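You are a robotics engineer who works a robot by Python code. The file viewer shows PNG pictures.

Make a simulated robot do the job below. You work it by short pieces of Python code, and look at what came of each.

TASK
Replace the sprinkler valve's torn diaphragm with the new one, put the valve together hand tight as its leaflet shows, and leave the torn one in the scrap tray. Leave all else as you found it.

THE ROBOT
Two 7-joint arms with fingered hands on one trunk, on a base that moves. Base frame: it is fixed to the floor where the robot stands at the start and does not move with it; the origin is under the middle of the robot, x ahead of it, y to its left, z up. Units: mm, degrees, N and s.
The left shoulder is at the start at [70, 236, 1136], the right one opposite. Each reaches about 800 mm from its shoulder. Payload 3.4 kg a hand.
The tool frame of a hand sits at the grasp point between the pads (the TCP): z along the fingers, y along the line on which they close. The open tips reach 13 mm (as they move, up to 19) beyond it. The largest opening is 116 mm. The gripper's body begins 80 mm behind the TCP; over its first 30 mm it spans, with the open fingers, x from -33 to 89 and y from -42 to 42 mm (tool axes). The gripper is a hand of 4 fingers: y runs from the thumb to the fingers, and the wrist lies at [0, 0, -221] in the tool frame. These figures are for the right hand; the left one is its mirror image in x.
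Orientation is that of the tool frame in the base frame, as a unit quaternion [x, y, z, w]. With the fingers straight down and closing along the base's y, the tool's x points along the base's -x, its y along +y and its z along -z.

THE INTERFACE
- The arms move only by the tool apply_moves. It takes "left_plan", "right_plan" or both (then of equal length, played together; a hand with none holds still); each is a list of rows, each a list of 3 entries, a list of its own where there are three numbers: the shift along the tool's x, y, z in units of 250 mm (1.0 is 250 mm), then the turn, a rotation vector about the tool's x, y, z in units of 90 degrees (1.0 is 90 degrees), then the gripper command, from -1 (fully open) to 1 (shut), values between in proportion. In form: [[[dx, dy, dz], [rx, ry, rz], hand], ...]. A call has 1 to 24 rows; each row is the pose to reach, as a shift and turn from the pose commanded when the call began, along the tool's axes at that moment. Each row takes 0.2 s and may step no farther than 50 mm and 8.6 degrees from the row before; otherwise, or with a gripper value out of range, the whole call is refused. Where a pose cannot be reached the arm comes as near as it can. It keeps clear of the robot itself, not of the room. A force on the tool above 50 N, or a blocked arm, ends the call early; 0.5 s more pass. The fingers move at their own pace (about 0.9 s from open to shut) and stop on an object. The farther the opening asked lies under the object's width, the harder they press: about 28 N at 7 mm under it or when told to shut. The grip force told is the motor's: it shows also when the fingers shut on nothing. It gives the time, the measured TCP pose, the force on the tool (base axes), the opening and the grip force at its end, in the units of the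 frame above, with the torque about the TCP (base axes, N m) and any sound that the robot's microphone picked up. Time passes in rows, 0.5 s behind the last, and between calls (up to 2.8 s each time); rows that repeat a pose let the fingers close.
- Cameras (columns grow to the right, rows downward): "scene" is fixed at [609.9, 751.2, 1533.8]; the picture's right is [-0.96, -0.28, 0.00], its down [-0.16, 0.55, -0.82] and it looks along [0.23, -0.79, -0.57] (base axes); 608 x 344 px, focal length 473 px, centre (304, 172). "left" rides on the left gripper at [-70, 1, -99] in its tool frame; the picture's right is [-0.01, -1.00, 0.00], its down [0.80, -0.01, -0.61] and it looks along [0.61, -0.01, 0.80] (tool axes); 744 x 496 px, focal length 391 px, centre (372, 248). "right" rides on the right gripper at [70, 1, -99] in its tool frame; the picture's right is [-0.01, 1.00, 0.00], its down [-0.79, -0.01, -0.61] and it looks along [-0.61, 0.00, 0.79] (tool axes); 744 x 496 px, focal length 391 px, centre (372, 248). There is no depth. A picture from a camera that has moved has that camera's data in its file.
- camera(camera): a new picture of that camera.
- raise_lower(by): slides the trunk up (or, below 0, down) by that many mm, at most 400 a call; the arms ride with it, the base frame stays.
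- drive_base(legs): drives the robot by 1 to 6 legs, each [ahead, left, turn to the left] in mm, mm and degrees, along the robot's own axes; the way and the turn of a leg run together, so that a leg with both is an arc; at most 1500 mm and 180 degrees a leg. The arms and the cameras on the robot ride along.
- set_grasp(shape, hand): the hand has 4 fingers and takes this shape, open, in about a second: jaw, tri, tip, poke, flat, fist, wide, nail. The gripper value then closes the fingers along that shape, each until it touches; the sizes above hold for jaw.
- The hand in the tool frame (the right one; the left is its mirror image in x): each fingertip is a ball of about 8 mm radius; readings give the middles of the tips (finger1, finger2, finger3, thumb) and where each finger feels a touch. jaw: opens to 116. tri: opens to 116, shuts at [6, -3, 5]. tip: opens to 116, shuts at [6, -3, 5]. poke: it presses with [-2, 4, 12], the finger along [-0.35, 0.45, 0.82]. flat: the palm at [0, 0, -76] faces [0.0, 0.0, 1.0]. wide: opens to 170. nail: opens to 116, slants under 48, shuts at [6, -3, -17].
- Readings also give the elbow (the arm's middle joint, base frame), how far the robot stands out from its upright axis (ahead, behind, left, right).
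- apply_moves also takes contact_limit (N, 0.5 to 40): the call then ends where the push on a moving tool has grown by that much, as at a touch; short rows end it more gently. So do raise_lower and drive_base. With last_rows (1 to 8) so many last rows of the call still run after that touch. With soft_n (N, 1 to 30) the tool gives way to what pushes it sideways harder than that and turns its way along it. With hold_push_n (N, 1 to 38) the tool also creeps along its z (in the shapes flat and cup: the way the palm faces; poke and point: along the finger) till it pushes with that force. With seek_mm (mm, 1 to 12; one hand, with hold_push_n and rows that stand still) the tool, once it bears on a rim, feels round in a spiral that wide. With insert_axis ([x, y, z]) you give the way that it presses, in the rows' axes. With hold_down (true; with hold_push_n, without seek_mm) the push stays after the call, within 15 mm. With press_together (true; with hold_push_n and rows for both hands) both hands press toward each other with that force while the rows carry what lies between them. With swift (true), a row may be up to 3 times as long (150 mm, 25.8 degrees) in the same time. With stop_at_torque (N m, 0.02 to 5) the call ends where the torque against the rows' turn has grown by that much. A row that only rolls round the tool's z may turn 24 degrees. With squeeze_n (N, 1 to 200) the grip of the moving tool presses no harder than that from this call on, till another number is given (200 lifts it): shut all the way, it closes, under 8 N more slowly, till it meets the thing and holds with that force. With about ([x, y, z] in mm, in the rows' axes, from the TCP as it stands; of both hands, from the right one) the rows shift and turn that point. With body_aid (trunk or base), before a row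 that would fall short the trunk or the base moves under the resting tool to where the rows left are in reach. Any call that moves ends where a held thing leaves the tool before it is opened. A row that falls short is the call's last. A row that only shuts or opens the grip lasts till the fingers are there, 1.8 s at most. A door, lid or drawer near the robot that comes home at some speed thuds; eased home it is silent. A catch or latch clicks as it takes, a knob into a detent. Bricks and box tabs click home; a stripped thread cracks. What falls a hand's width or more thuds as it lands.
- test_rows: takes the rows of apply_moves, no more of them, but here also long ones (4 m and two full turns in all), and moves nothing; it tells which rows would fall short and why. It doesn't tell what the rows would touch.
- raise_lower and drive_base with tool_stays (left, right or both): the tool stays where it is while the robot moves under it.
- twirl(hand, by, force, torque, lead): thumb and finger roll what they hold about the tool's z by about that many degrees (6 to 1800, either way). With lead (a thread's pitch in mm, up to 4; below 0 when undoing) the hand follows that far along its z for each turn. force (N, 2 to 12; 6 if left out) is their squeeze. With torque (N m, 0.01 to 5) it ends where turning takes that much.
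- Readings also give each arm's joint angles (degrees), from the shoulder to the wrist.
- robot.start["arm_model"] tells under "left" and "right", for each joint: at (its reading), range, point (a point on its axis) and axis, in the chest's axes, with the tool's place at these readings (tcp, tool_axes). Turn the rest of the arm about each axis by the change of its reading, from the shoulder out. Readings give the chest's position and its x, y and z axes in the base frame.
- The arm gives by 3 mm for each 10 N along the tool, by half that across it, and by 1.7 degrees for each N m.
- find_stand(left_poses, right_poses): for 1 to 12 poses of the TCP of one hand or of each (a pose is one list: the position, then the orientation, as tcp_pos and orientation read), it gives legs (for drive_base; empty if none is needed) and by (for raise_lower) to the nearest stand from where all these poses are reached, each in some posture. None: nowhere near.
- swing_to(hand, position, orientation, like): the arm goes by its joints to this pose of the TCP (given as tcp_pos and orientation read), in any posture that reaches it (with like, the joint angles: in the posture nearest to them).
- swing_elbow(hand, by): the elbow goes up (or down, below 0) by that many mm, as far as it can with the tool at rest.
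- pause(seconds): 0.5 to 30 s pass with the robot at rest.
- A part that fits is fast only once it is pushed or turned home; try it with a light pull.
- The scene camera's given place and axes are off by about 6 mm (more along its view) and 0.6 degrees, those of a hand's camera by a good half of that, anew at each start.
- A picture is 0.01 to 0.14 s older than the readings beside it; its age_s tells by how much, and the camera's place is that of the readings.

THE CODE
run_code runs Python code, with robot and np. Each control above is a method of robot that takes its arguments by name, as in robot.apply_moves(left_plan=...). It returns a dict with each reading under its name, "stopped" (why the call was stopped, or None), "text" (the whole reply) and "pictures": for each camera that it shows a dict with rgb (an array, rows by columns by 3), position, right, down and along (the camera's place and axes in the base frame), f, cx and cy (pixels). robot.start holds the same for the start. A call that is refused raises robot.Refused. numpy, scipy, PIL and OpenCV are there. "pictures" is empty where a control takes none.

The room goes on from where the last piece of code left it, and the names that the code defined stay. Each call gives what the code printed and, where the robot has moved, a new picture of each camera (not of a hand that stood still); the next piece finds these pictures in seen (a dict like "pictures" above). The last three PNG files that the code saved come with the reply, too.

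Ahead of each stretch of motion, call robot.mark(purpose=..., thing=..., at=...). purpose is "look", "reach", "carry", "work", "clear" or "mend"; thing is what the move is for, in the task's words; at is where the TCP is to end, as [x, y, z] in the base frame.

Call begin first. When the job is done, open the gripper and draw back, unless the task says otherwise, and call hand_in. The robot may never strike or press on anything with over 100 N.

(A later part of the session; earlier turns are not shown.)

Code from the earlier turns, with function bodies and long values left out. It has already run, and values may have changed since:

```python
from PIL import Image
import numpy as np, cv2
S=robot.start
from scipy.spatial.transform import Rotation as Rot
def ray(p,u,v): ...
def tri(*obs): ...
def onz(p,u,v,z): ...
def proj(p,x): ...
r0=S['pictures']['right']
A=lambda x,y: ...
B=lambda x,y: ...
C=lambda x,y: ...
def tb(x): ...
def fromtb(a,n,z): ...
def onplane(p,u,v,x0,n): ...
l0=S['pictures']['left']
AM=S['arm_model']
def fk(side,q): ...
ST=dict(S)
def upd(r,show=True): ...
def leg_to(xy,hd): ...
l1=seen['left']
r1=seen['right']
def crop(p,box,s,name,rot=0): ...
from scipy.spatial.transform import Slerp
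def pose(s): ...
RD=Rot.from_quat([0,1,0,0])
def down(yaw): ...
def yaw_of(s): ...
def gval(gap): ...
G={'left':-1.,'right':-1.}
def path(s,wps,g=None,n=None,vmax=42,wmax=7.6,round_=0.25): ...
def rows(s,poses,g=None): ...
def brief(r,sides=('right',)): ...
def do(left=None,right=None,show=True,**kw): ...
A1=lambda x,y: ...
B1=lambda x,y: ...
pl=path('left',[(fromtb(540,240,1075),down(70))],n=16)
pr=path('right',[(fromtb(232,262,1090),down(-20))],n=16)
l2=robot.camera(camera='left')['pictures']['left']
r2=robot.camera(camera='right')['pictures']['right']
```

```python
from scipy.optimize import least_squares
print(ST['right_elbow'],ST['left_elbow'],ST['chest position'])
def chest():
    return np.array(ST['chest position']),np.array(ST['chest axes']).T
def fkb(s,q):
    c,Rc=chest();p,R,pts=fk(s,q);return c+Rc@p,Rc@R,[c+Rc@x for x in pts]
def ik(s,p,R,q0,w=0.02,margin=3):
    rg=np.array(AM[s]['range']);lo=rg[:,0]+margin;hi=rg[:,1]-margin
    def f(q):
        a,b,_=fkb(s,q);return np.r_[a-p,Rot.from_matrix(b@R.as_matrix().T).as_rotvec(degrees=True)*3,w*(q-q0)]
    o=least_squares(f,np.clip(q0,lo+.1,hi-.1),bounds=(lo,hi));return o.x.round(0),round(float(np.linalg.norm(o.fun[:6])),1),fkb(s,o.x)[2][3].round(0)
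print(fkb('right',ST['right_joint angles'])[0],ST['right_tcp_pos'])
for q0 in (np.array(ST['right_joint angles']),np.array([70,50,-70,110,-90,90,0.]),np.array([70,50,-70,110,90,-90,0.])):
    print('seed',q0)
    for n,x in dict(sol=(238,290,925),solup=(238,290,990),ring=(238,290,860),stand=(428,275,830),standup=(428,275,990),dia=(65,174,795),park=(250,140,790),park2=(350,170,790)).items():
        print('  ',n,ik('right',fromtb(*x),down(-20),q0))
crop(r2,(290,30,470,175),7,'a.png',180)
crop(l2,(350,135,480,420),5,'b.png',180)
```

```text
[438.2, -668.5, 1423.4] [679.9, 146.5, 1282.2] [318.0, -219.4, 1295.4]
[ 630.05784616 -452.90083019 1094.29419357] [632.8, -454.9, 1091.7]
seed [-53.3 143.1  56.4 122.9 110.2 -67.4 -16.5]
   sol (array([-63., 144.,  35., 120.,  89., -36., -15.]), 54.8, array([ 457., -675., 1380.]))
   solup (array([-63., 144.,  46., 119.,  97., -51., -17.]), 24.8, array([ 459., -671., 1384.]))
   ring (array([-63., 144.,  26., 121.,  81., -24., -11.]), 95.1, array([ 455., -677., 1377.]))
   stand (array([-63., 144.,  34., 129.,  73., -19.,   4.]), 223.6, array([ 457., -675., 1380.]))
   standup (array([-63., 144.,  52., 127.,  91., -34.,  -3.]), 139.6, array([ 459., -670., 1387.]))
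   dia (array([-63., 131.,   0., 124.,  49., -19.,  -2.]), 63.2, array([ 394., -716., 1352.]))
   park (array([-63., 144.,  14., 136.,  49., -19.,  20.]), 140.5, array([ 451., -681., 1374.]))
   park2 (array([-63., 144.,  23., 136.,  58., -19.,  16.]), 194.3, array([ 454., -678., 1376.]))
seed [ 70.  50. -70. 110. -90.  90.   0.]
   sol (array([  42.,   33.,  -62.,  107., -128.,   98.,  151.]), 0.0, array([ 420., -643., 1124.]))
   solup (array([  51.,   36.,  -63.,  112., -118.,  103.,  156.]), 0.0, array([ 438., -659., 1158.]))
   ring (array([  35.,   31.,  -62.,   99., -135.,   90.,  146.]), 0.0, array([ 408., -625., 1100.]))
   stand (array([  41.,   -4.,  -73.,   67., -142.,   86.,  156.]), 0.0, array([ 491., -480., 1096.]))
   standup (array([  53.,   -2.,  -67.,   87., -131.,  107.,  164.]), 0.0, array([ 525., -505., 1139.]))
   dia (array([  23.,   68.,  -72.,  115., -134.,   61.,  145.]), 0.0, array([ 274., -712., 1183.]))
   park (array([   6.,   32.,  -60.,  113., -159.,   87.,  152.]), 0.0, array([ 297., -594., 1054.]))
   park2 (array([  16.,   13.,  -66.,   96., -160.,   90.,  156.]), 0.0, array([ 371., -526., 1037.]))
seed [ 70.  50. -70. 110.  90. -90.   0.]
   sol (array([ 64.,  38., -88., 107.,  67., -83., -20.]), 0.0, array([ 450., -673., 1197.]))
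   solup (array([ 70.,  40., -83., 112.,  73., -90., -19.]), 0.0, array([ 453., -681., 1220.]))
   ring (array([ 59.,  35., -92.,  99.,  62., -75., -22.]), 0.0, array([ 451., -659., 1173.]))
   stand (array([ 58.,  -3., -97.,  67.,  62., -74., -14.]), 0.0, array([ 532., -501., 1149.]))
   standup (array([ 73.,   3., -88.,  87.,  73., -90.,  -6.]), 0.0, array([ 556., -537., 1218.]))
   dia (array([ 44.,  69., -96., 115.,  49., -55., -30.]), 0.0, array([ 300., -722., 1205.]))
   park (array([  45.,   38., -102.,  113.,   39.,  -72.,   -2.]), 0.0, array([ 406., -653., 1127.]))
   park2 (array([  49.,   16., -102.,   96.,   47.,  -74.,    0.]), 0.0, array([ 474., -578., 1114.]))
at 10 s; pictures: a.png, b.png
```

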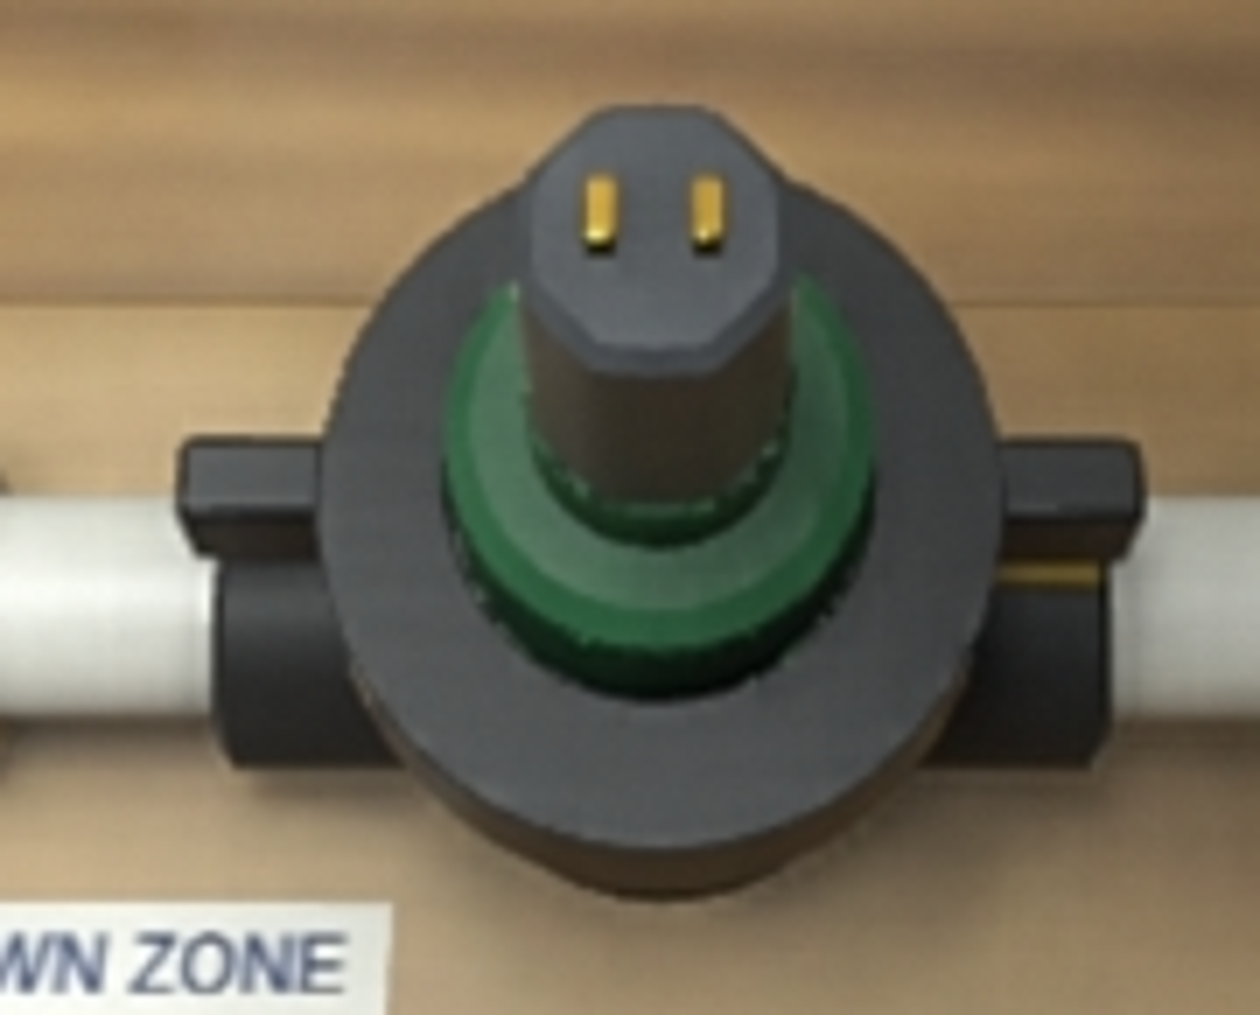

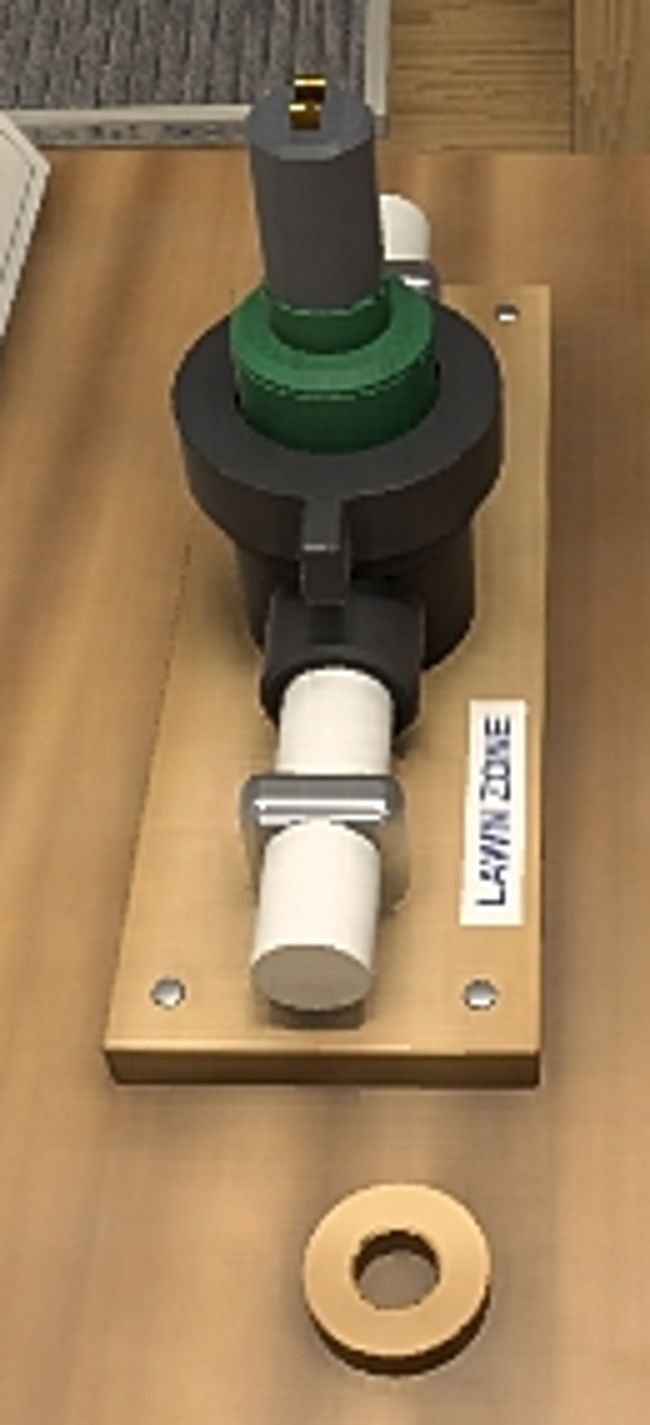

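```python
q0=np.array(ST['right_joint angles'])
for z in (1020,1050):
    q1,e,el=ik('right',fromtb(238,290,z),down(-200),np.array([75,42,-82,113,76,-92,160.]));print(q1,e,el)
    for t in np.linspace(0,1,9):
        p,R,pts=fkb('right',q0+(q1-q0)*t);print('  ',tb(p),R[:,2].round(2),tb(pts[3]))
```

```text
[ 74.  41. -82. 113.  78. -92. 162.] 0.0 [ 456. -684. 1237.]
   [ 234.2  255.4 1094.3] [ 0. -0. -1.] [ -31.   148.4 1422.7]
   [ 112.   303.3 1120.8] [ 0.07 -0.12 -0.99] [ -82.9   85.8 1434.3]
   [  17.3  304.6 1129.4] [ 0.09 -0.14 -0.99] [-124.    27.1 1413.1]
   [ -28.8  288.4 1107.9] [ 0.1  -0.06 -0.99] [-150.6  -11.9 1365.3]
   [ -20.1  279.3 1069. ] [ 0.12  0.07 -0.99] [-160.5  -20.4 1304.7]
   [  33.7  283.1 1034.8] [ 0.11  0.2  -0.97] [-152.9    3.6 1249. ]
   [ 111.1  290.7 1018.2] [ 0.06  0.26 -0.96] [-129.1   53.1 1214.2]
   [ 185.5  293.  1017. ] [ 0.01  0.2  -0.98] [ -91.6  113.8 1210.1]
   [ 235.   293.7 1022. ] [ 0.  0. -1.] [ -44.   169.5 1237.9]
[ 77.  41. -80. 114.  81. -95. 163.] 0.0 [ 458. -685. 1248.]
   [ 234.2  255.4 1094.3] [ 0. -0. -1.] [ -31.   148.4 1422.7]
   [ 113.   302.3 1123.8] [ 0.07 -0.12 -0.99] [ -82.9   84.9 1435.3]
   [  20.1  303.3 1135.5] [ 0.09 -0.13 -0.99] [-123.9   25.5 1414.3]
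   [ -24.3  287.7 1117.5] [ 0.11 -0.05 -0.99] [-150.5  -13.3 1366.3]
   [ -14.8  279.9 1082.9] [ 0.13  0.08 -0.99] [-160.5  -20.6 1305.9]
   [  38.5  284.8 1053.4] [ 0.12  0.21 -0.97] [-153.     5.2 1251.3]
   [ 114.2  292.9 1041.4] [ 0.07  0.27 -0.96] [-129.3   56.3 1218.9]
   [ 186.8  295.  1043.9] [ 0.02  0.2  -0.98] [ -91.8  117.7 1218.4]
   [ 234.8  294.9 1051.8] [ 0.01 -0.01 -1.  ] [ -44.1  172.4 1250.3]
at 10 s; pictures: none, as the robot has not moved
```

```python
tgt=fromtb(238,290,1015)
robot.mark(purpose='reach',thing='solenoid of the sprinkler valve',at=tgt.tolist())
try:
    r=upd(robot.swing_to(hand='right',position=tgt.tolist(),orientation=down(-200).as_quat().tolist(),like=[74,41,-82,113,78,-92,162]),False);brief(r)
    r3=robot.camera(camera='right')['pictures']['right']
except robot.Refused as e: print(e)
```

```text
t 13.8 stopped: None
right tcp [663.7, -460.6, 1015.1] tb [ 238.4  289.6 1015.1] yaw 159.9 zaxis [-0.004  0.001 -1.   ] F [0.4, 0.1, -0.1] T [0.02, 0.0, 0.03] gap 115.9 grip 0.2
  q [71.8, 40.5, -80.7, 113.9, 76.4, -93.0, 162.3] tips [[18.4, 65.9, 5.3], [-18.9, 66.5, 5.4], [-18.4, -66.9, 5.6], [19.1, -66.0, 5.0]]
at 14 s; pictures: scene, right
```

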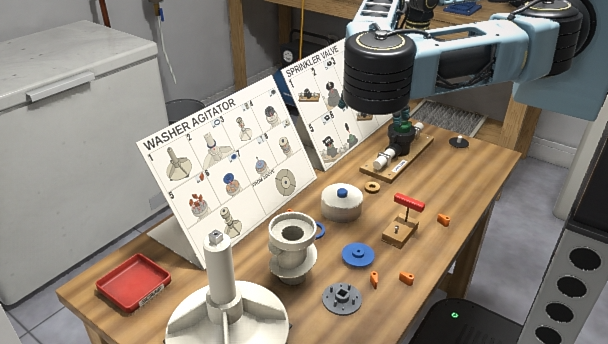

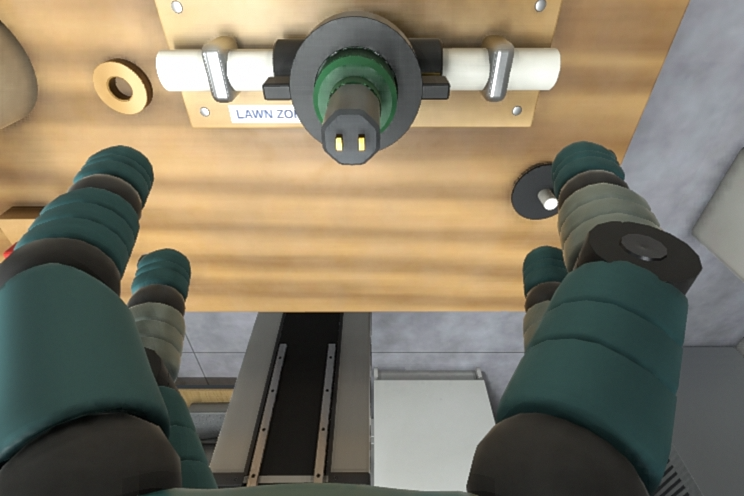

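```python
from PIL import ImageDraw
V=dict(r0=r0,r1=r1,r2=r2,r3=r3,l1=l1,l2=l2)
obs={
'sFL':dict(r0=(445.1,355.1),r1=(736.9,90.3),r2=(513.5,39.5),r3=(205.5,111.5),l1=(343,73),l2=(384,221)),
'sFR':dict(r0=(262,312.3),r1=(531,90.5),r2=(236,39),r3=(517,110.5),l1=(564.2,78.5),l2=(378.6,357)),
'sBL':dict(r1=(706,147),r2=(498.5,119),r3=(177.5,7),l2=(446.4,221.4)),
'sBR':dict(r2=(251,118.5),r3=(540.5,5.5),l1=(586.5,4),r1=(521,146)),
'wr':dict(r0=(480,367.1),r2=(578.5,57),r3=(120,87),l1=(285,55),l2=(400.4,166)),
'stem':dict(r0=(230.6,258),r1=(509.5,12),r3=(551,203),l1=(584,150),l2=(327,380)),
'sol':dict(r0=(344,462),r1=(697.4,170.3),r2=(376,141),r3=(350.5,136),l1=(489.7,73),l2=(418,395)),
}
def sheet(obs,name,h=16,s=6,marks=None):
    keys=list(obs);vs=list(V);W=2*h*s
    vs=[v for v in vs if any(v in obs[k] for k in keys)]
    im=Image.new('RGB',(W*len(keys),W*len(vs)))
    for i,k in enumerate(keys):
        for j,v in enumerate(vs):
            if v not in obs[k]: continue
            u,w=obs[k][v]
            t=Image.fromarray(V[v]['rgb'].astype(np.uint8)).transform((W,W),Image.EXTENT,(u-h,w-h,u+h,w+h),Image.BICUBIC)
            d=ImageDraw.Draw(t);c=W/2
            d.line([c-5,c,c+5,c],fill='red');d.line([c,c-5,c,c+5],fill='red');d.text((2,2),k+' '+v,fill='cyan')
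            im.paste(t,(i*W,j*W))
    im.save(name)
sheet(obs,'a.png')
crop(r3,(250,0,460,175),6,'b.png')
```

```text
at 14 s; pictures: a.png, b.png
```

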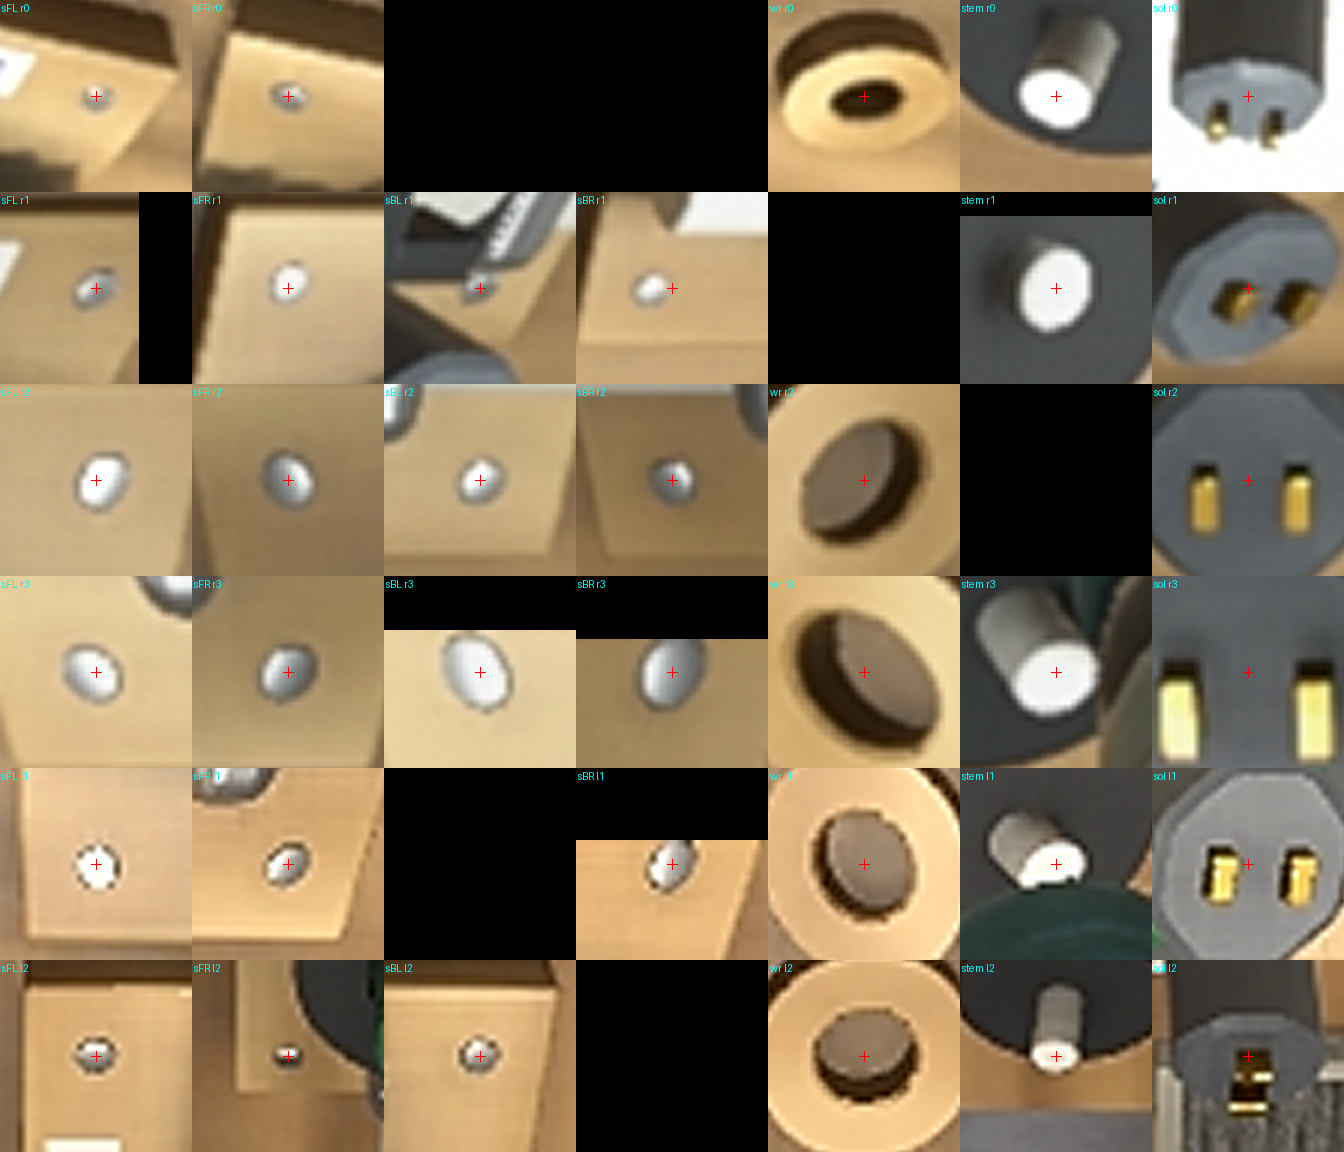

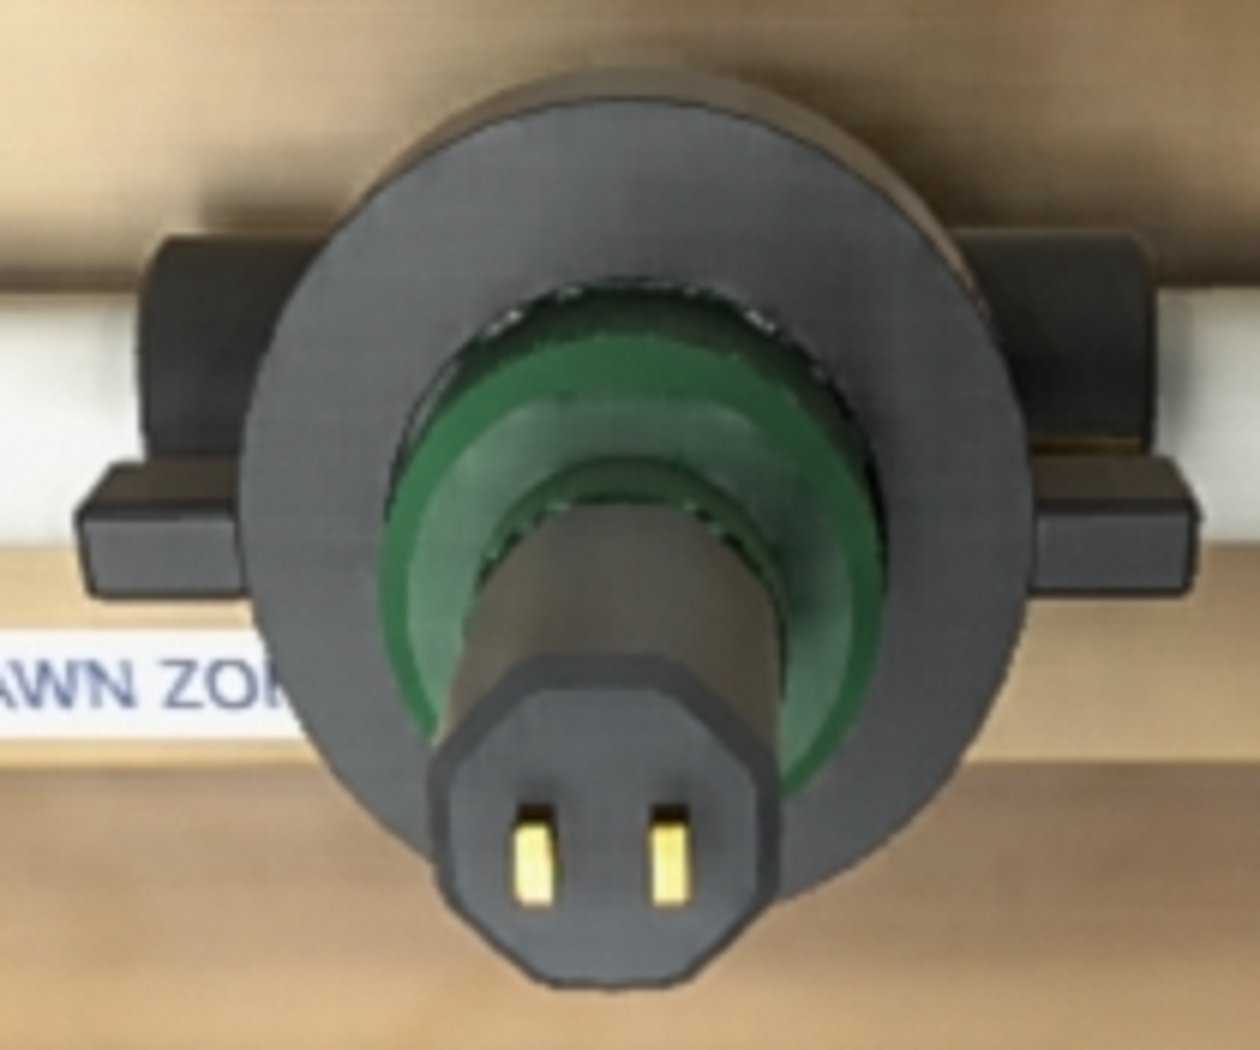

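```python
obs={
'sFL':dict(r0=(445.1,355.3),r1=(736.7,90.4),r2=(514.4,39.7),r3=(205.0,111.7),l1=(343.2,73.4),l2=(384,220.9)),
'sFR':dict(r0=(262,312.3),r1=(531.1,89.5),r2=(236,38.9),r3=(517,110.5),l1=(564.2,78.4),l2=(378.5,357)),
'sBL':dict(r2=(498.6,119),r3=(177.0,6.9),l2=(446.2,221.1)),
'sBR':dict(r2=(251,118.6),r3=(540.5,5.0),l1=(586.5,3.8),r1=(517.5,145.9)),
'wr':dict(r0=(480.3,367.4),r2=(578.3,57.2),r3=(120.3,88.2),l1=(285,55.2),l2=(400.7,165.6)),
'stem':dict(r0=(230.5,258.4),r1=(509.4,12.2),r3=(550.6,204),l1=(583.5,150.6),l2=(326.8,379.9)),
'sol':dict(r0=(343.9,463),r1=(697.3,170.2),r2=(376.3,142.2),r3=(351,139.3),l1=(490,73.5),l2=(418.2,396.5)),
}
CAL={'r':np.zeros(6),'l':np.zeros(6)}
def fix(p,c):
    M=np.array([p['right'],p['down'],p['along']],float).T
    U,_,Wt=np.linalg.svd(M);M=U@Wt
    M2=M@Rot.from_rotvec(np.radians(c[3:6])).as_matrix()
    q=dict(p);q['position']=np.array(p['position'],float)+M@c[:3];q['right'],q['down'],q['along']=M2.T;return q
def bundle(obs,V,verbose=True):
    keys=list(obs);X0=np.array([tri(*[(V[v],*uv) for v,uv in obs[k].items()])[0] for k in keys])
    vs=list(V)
    def f(x):
        c={'r':x[:6],'l':x[6:12]};X=x[12:12+3*len(keys)].reshape(-1,3);dv=x[12+3*len(keys):].reshape(-1,6)
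        P={v:fix(V[v],c[v[0]]+dv[i]) for i,v in enumerate(vs)};o=[]
        for k,Xk in zip(keys,X):
            for v,uv in obs[k].items(): o+=list((proj(P[v],Xk)-uv)/0.4)
        pr=np.array([3.5]*3+[0.4]*3)
        return np.r_[o,x[:6]/pr,x[6:12]/pr,(dv/np.array([.3]*3+[.06]*3)).ravel()]
    o=least_squares(f,np.r_[np.zeros(12),X0.ravel(),np.zeros(6*len(vs))])
    sd=np.sqrt(np.diag(np.linalg.inv(o.jac.T@o.jac)))
    X=o.x[12:12+3*len(keys)].reshape(-1,3)
    if verbose:
        print('cost',o.cost,len(o.fun));print(o.x[:6].round(2),sd[:6].round(2));print(o.x[6:12].round(2),sd[6:12].round(2))
        for i,k in enumerate(keys): print(k,X[i].round(1),tb(X[i]),sd[12+3*i:15+3*i].round(1))
    return {'r':o.x[:6],'l':o.x[6:12]},dict(zip(keys,X))
CAL,PT=bundle(obs,V)
print('board centre',tb(np.mean([PT[k] for k in ('sFL','sFR','sBL','sBR')],axis=0)))
```

```text
cost 14.136771201137066 118
[ 5.51 -1.16  0.4  -0.53 -0.   -0.06] [0.41 1.57 2.   0.07 0.07 0.07]
[ 2.88 -1.41 -2.41  0.38 -0.16 -0.15] [0.87 1.68 2.04 0.1  0.11 0.1 ]
sFL [ 675.8 -327.1  798.1] [368.  255.3 798.1] [0.4 0.4 2.6]
sFR [ 589.  -561.3  797.7] [118.3 253.9 797.7] [0.4 0.4 2.6]
sBL [ 743.1 -351.8  797.7] [367.9 327.  797.7] [0.4 0.4 2.6]
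sBR [ 656.5 -586.2  797.6] [117.9 325.8 797.6] [0.4 0.4 2.6]
wr [ 713.4 -271.4  790.7] [433.3 271.6 790.7] [0.5 0.5 2.6]
stem [ 496.3 -576.5  806.5] [ 72.2 172.  806.5] [0.4 0.4 2.6]
sol [ 666.3 -456.5  941.7] [243.2 290.7 941.7] [0.3 0.3 2.5]
board centre [243.  290.5 797.8]
at 14 s; pictures: none, as the robot has not moved
```

```python
VX=np.array([666.2,-456.6,0])
def cam(side):
    return fix(robot.camera(camera=side)['pictures'][side],CAL[side[0]])
F={k:fix(v,CAL[k[0]]) for k,v in V.items()}
def overlay(p,box,s,name,circles=(),pts=(),rot=0):
    W,H=int((box[2]-box[0])*s),int((box[3]-box[1])*s)
    im=Image.fromarray(p['rgb'].astype(np.uint8)).transform((W,H),Image.EXTENT,box,Image.BICUBIC);d=ImageDraw.Draw(im)
    for (c,rad,col) in circles:
        for a in np.linspace(0,2*np.pi,48,endpoint=False):
            u=(proj(p,np.array(c)+rad*np.array([np.cos(a),np.sin(a),0]))-box[:2])*s;d.ellipse([u[0]-1.5,u[1]-1.5,u[0]+1.5,u[1]+1.5],fill=col)
    for (c,col) in pts:
        u=(proj(p,c)-box[:2])*s;d.line([u[0]-6,u[1],u[0]+6,u[1]],fill=col);d.line([u[0],u[1]-6,u[0],u[1]+6],fill=col)
    if rot: im=im.rotate(rot)
    if name: im.save(name)
    return im
def rz(p,u,v,ax=None):
    "point seen at (u,v) that lies in the vertical plane through the axis, toward the camera: radius, z"
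    ax=VX if ax is None else ax
    h=p['position']-ax;h[2]=0;h/=np.linalg.norm(h)
    return h
def circfit(p,uvs,ax=None):
    ax=VX if ax is None else ax
    f=lambda x:[np.linalg.norm((onz(p,u,v,x[1])-ax)[:2]+1e-9)-x[0] for u,v in uvs]
    def g(x):
        o=[]
        for u,v in uvs:
            a,d=ray(p,u,v);q=a+d*(x[1]-a[2])/d[2];o.append(np.linalg.norm((q-ax)[:2])-x[0])
        return o
    o=least_squares(g,[20,860]);return o.x.round(1),np.round(o.fun,1)
Z=lambda z:VX+[0,0,z]
L2=lambda x,y:(480-x/5,420-y/5)
print('ring top',circfit(F['l2'],[L2(174,395),L2(503,395),L2(335,497)]))
print('ring top r3',circfit(F['r3'],[(250+x/6,y/6) for x,y in ((240,500),(1035,500),(640,97),(350,790),(920,810))]))
R2=lambda x,y:(470-x/7,175-y/7)
print('ring top r2',circfit(F['r2'],[R2(320,500),R2(1003,500),R2(660,852)]))
zz=lambda z:Z(z)
cs=[(Z(872),39,'red'),(Z(852),39,'orange'),(Z(888),23,'cyan'),(Z(901),14,'yellow'),(Z(941),14,'magenta')]
overlay(F['l2'],(360,270,470,415),8,'a.png',cs,rot=180)
overlay(F['r0'],(290,330,400,480),8,'b.png',cs,rot=180)
robot.mark(purpose='reach',thing='solenoid of the sprinkler valve',at=Z(930).tolist())
r=upd(robot.set_grasp(shape='tip',hand='right'),False);brief(r);G['right']=-1
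```

```text
ring top (array([ 39.1, 872. ]), array([-0.7,  0.9, -0.2]))
ring top r3 (array([ 39.3, 871.2]), array([-0. , -0.1,  0.1,  0.1, -0. ]))
ring top r2 (array([ 39.1, 872.9]), array([ 0.5, -0.5,  0. ]))
t 14.7 stopped: None
right tcp [663.7, -460.8, 1015.0] tb [ 238.2  289.7 1015. ] yaw 159.9 zaxis [-0.004  0.001 -1.   ] F [-0.5, 0.6, -0.2] T [-0.02, 0.03, -0.02] gap 115.9 grip 0.1
  q [71.8, 40.6, -80.8, 113.9, 76.5, -92.9, 162.2] tips [[18.4, 65.9, 5.3], [-18.9, 66.5, 5.4], [-18.4, -66.9, 5.6], [19.1, -66.0, 5.0]]
at 15 s; pictures: scene, a.png, b.png
```

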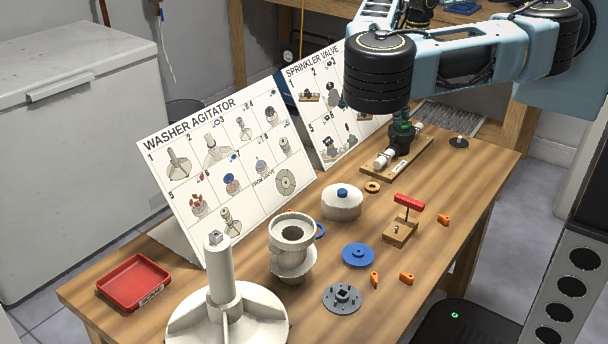

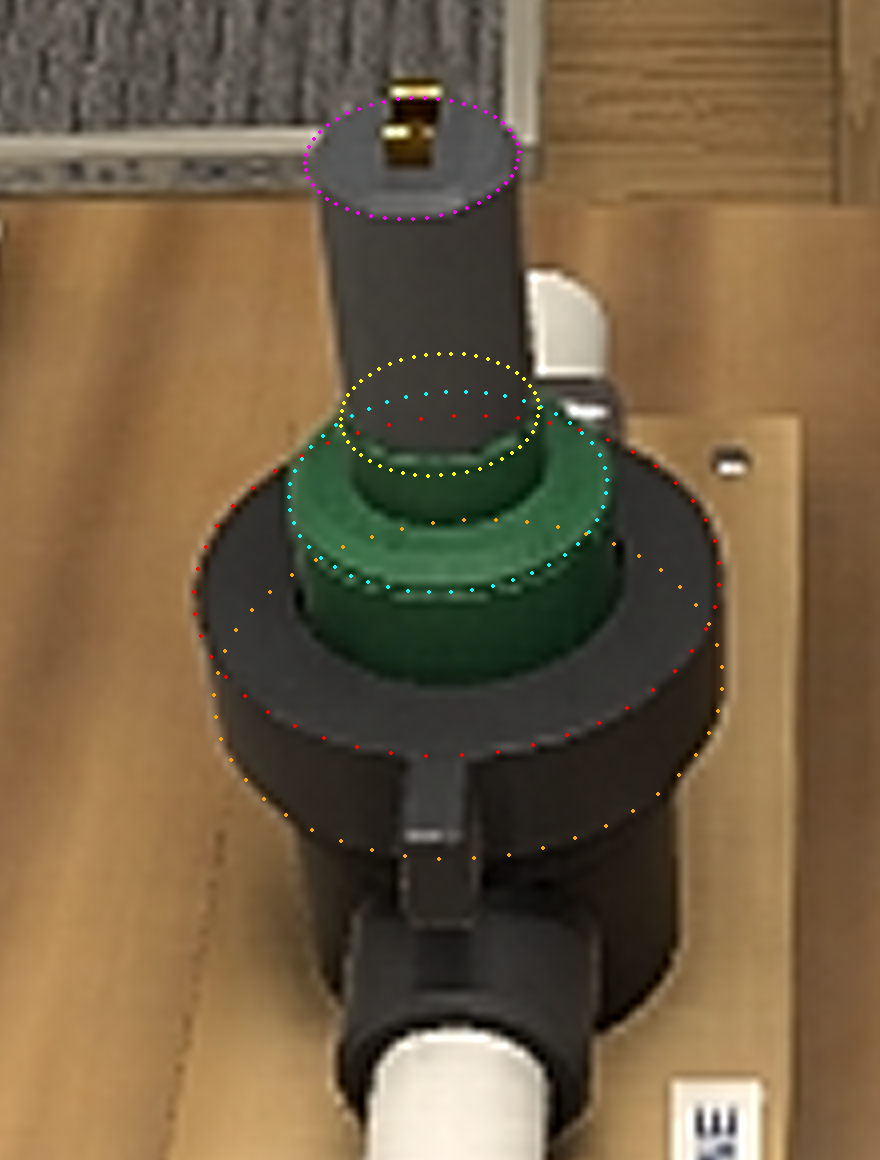

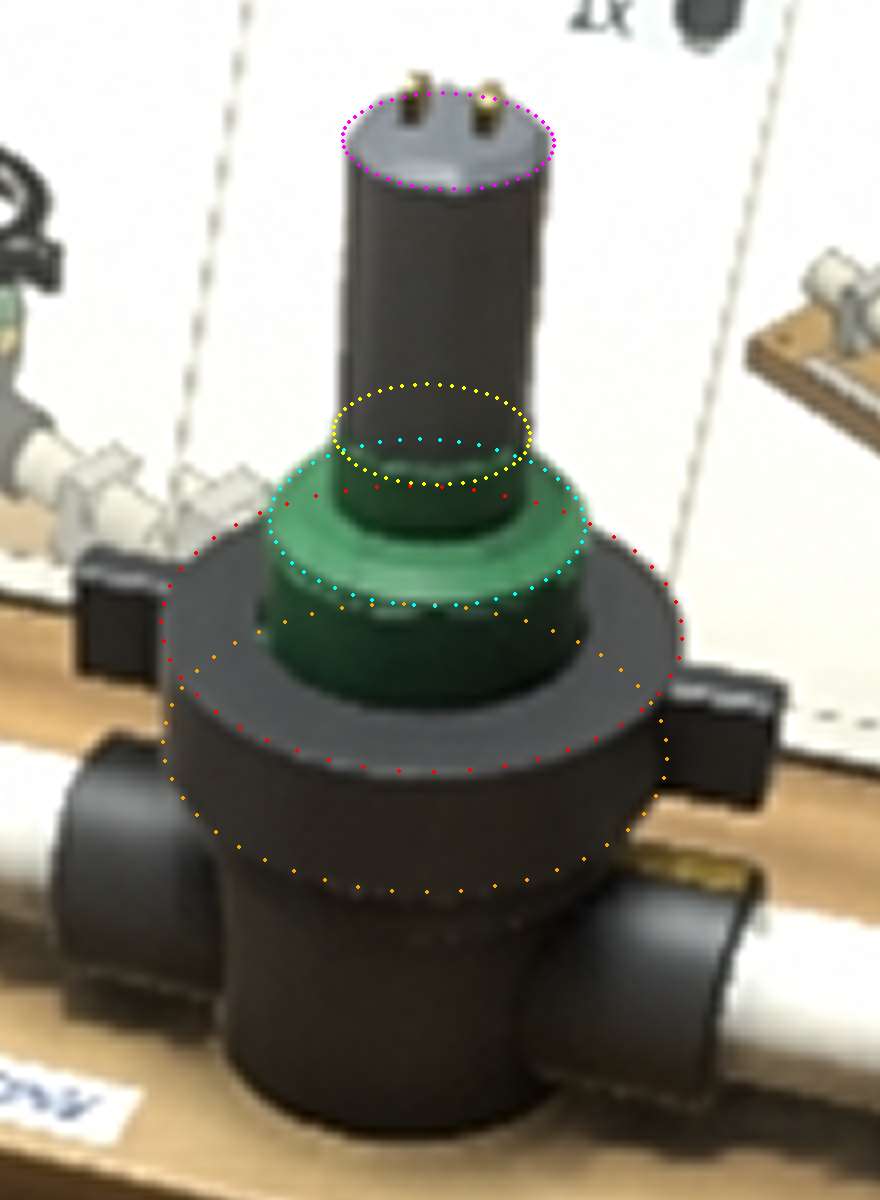

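```python
R=down(160)
r=do(right=rows('right',path('right',[(Z(968),R)],n=5),g=gval(44)))
```

```text
t 16.2 stopped: None
right tcp [667.0, -458.6, 968.6] tb [241.4 292.  968.6] yaw 160.0 zaxis [ 0.006 -0.001 -1.   ] F [-0.2, 0.8, 0.1] T [0.0, 0.0, 0.01] gap 42.6 grip 0.0
  q [67.3, 39.0, -84.0, 110.9, 70.2, -88.3, 161.6] tips [[18.4, 28.9, 4.0], [-19.1, 28.3, 3.8], [-19.4, -28.9, 5.2], [19.1, -28.3, 4.1]]
  > right joints allow a turn about the tool's z of: [10.0, -330.0]
at 16 s; pictures: scene, right
```

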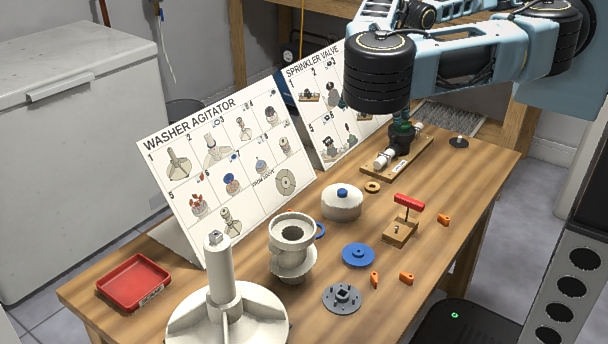

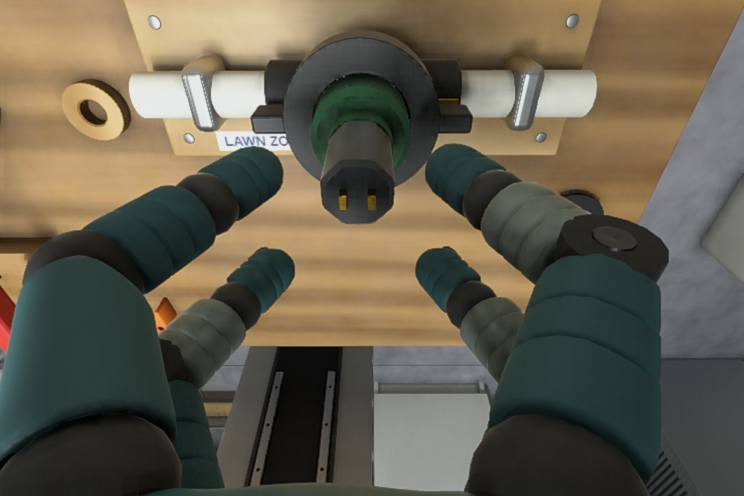

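```python
def look(side):
    r=robot.camera(camera=side);upd(r,False);return fix(r['pictures'][side],CAL[side[0]])
rr=robot.camera(camera='right');print(rr.keys());print(rr['text'])
p=fix(rr['pictures']['right'],CAL['r'])
def tool2b(s,x): p0,R0=pose(s);return p0+R0.apply(x)
upd(rr,False)
overlay(p,(200,20,520,320),4,'a.png',[(Z(872),39.2,'red'),(Z(941),14,'magenta')],[(tool2b('right',t),'yellow') for t in ST['right_fingertips']])
```

```text
dict_keys(['stopped', 'text', 'taken', 'pictures'])
taken
at 16 s; pictures: a.png
```

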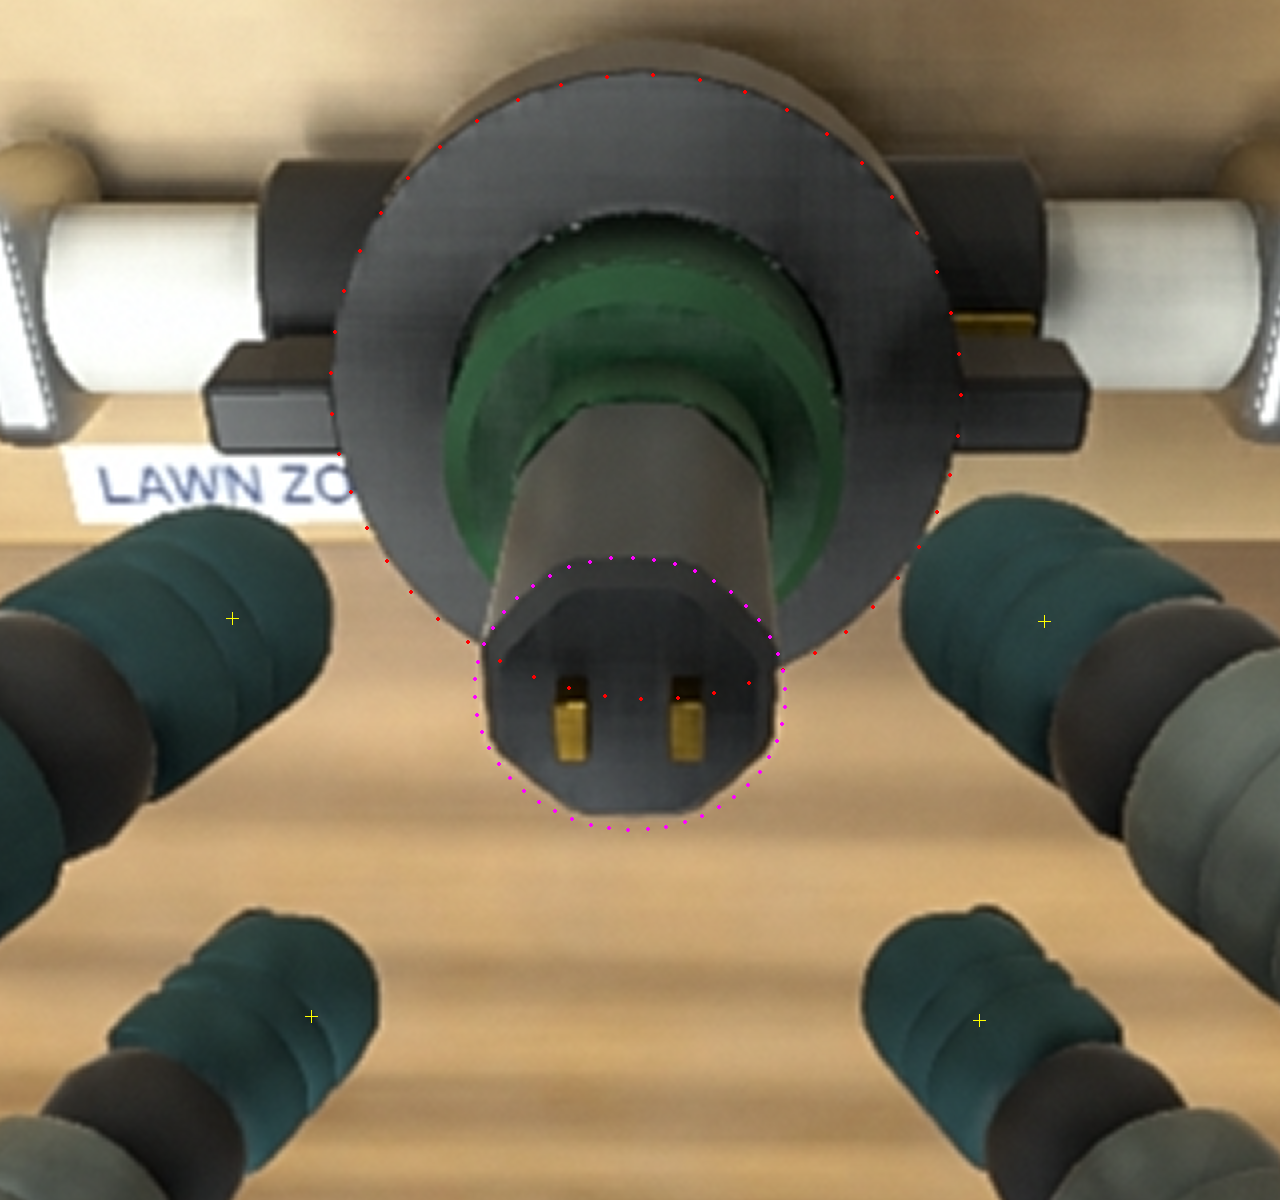

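```python
def camM(p):
    M=np.array([p['right'],p['down'],p['along']],float).T;U,_,Wt=np.linalg.svd(M);return Rot.from_matrix(U@Wt)
MNT={}
for s,pp in (('right',r0),('left',l0)):
    R0=Rot.from_quat(S[s+'_orientation']);MNT[s]=(R0.inv().apply(pp['position']-np.array(S[s+'_tcp_pos'])),R0.inv()*camM(pp));print(MNT[s][0])
def pose_from_pic(s,pp):
    R0=camM(pp)*MNT[s][1].inv();return np.array(pp['position'])-R0.apply(MNT[s][0]),R0
for pp in (r2,r3,rr['pictures']['right'],seen['right']):
    a,b=pose_from_pic('right',pp);print(a.round(1),tb(a),b.as_matrix()[:,2].round(4))
```

```text
[ 70.08611884   3.14751976 -96.1663614 ]
[-70.0995226    1.13893798 -99.33846058]
[ 632.3 -455.1 1094.8] [ 232.9  258.2 1094.8] [ 1.e-04  1.e-04 -1.e+00]
[ 665.4 -457.8 1016.7] [ 241.6  290.2 1016.7] [-0.0032  0.0026 -1.    ]
[ 667.9 -454.3  968.9] [245.8 291.4 968.9] [ 0.0058 -0.002  -1.    ]
[ 667.9 -454.3  968.9] [245.8 291.4 968.9] [ 0.0058 -0.002  -1.    ]
at 16 s; pictures: none, as the robot has not moved
```

```python
MNT['right']=(np.array([70,1,-99.]),MNT['right'][1]);MNT['left']=(np.array([-70,1,-99.]),MNT['left'][1])
TP={}
def look(s):
    pp=robot.camera(camera=s)['pictures'][s];TP[s]=pose_from_pic(s,pp);look.raw=pp;return fix(pp,CAL[s[0]])
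def pose(s): return TP[s]
_brief=brief
def brief(r,sides=('right',)):
    for s in sides: look(s)
    _brief(r,sides)
    for s in sides:
        a,b=pose(s);sx=19 if s=='right' else -19
        print('  true tcp',a.round(1),tb(a),'pinch',tb(a+b.apply([sx,0,4.5])))
look('left');p=look('right');print(tb(pose('right')[0]),tb(pose('left')[0]),tb(ST['left_tcp_pos']))
def ball(p,c,rad):
    d=c-p['position'];d/=np.linalg.norm(d);a=np.cross(d,[0,0,1.]);a/=np.linalg.norm(a);b=np.cross(d,a)
    return [(c+rad*(np.cos(t)*a+np.sin(t)*b),'yellow') for t in np.linspace(0,2*np.pi,20,endpoint=False)]
overlay(p,(200,120,520,320),4,'a.png',[(Z(941),14,'magenta')],sum([ball(p,tool2b('right',t),8) for t in ST['right_fingertips']],[]))
```

```text
[243.6 291.5 966.1] [ 541.7  236.8 1074.1] [ 541.4  237.3 1074.6]
at 16 s; pictures: a.png
```

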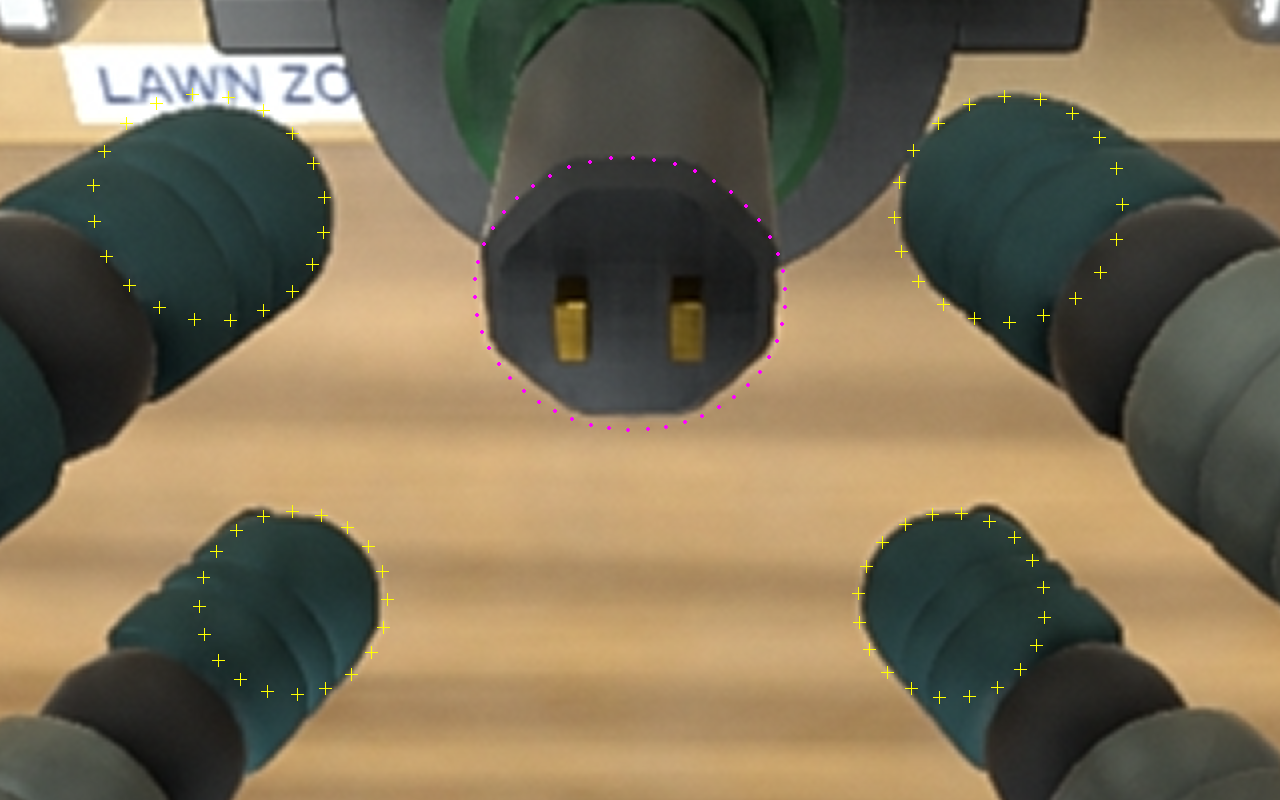

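```python
PIN=np.array([19,0,4.5])
def tcp_for(pt,R,off=PIN): return np.array(pt,float)-R.apply(off)
R=down(160.3);t=tcp_for(Z(929),R)
robot.mark(purpose='reach',thing='solenoid of the sprinkler valve',at=t.tolist())
pl=rows('right',path('right',[(t+[0,0,22],R),(t,R)],n=6))
pl+=[[pl[-1][0],pl[-1][1],1.0]]
r=do(right=pl)
```

```text
t 19.3 stopped: None
right tcp [647.2, -450.1, 936.1] tb [242.7 270.5 936.1] yaw 160.4 zaxis [-0.002  0.002 -1.   ] F [0.5, -0.2, 1.3] T [0.0, 0.0, -0.01] gap 18.0 grip 0.1
  q [63.4, 39.7, -86.3, 112.3, 66.1, -85.3, 162.9] tips [[19.0, 20.9, 5.2], [-18.5, 8.0, 4.9], [-19.1, -12.4, 5.4], [19.0, -21.7, 4.4]]
  > right_touch: [[19.4, 14.1, 4.6], -, -, -]
  > right joints allow a turn about the tool's z of: [10.0, -340.0]
  true tcp [ 648.1 -449.8  933.9] [243.2 271.3 933.9] pinch [243.4 290.3 929.3]
at 19 s; pictures: scene, right
```

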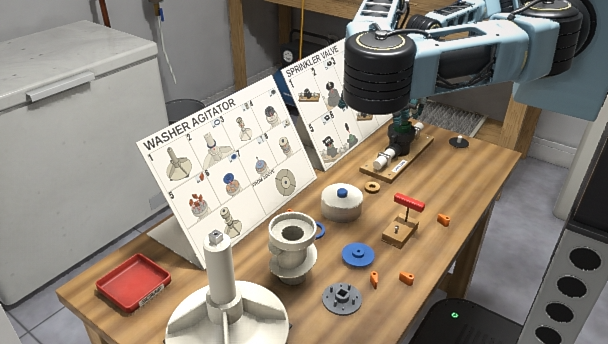

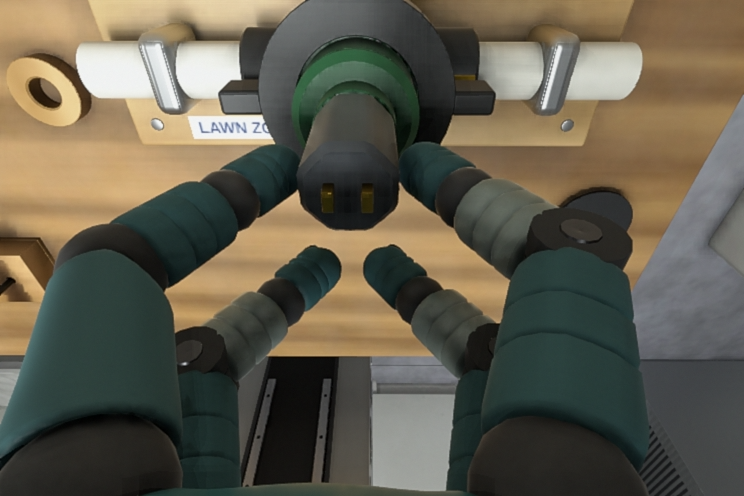

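```python
robot.mark(purpose='work',thing='unscrew the solenoid',at=t.tolist())
r=do(right=[[[0,0,0],[0,0,0],1.0]])
```

```text
t 20.8 stopped: None
right tcp [646.7, -450.0, 935.9] tb [242.6 270.  935.9] yaw 160.3 zaxis [-0.004  0.003 -1.   ] F [-0.7, 0.5, 0.3] T [0.04, 0.06, -0.03] gap 15.6 grip 12.6
  q [63.4, 39.7, -86.4, 112.3, 66.1, -85.4, 163.0] tips [[19.3, 19.3, 3.9], [-18.7, 4.1, 4.8], [-19.1, -6.7, 3.3], [18.1, -20.2, 3.8]]
  > left_mean force: [0.02, -0.19, 0.06]
  > right_mean force: [-0.63, -0.22, 0.14]
  > right_touch: [[18.6, 13.9, 4.8], -, -, [18.6, -14.6, 4.1]]
  > right joints allow a turn about the tool's z of: [10.0, -340.0]
  true tcp [ 646.9 -450.3  934.5] [242.4 270.3 934.5] pinch [242.5 289.3 929.9]
at 21 s; pictures: scene
```

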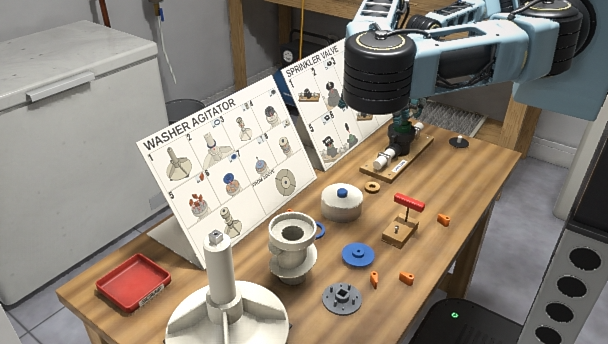

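```python
def turn_rows(deg,step,dz=0.,g=1.0,ease=2.5):
    "deg>0 clockwise from above; dz along tool z (down +)"
    n=int(np.ceil(abs(deg)/step+ease-1));k=np.arange(1,n+1);w=np.minimum(1,np.minimum(k,n+1-k)/ease);u=np.cumsum(w)/w.sum()
    return [[[0,0,float(dz*x/250)],[0,0,float(deg*x/90)],g] for x in u]
AB=[18.8,-0.4,4.5]
r=do(right=turn_rows(-45,8,dz=-0.3),about=AB)
```

```text
t 23.0 stopped: None
right tcp [649.9, -466.1, 936.1] tb [228.5 278.5 936.1] yaw -154.5 zaxis [-0.002  0.003 -1.   ] F [-2.0, 0.2, -1.0] T [-0.09, 0.06, -0.01] gap 15.2 grip 27.9
  q [67.1, 41.8, -90.3, 112.0, 68.2, -82.2, 116.7] tips [[18.7, 18.4, 3.6], [-18.8, 3.0, 3.6], [-18.8, -5.8, 4.2], [18.2, -18.0, 4.5]]
  > right_touch: [[17.6, 14.3, 4.0], -, -, [19.3, -13.1, 4.0]]
  > right joints allow a turn about the tool's z of: [60.0, -290.0]
  true tcp [ 648.9 -464.2  932.9] [230.  276.9 932.9] pinch [243.6 290.2 928.3]
at 23 s; pictures: scene, right
```

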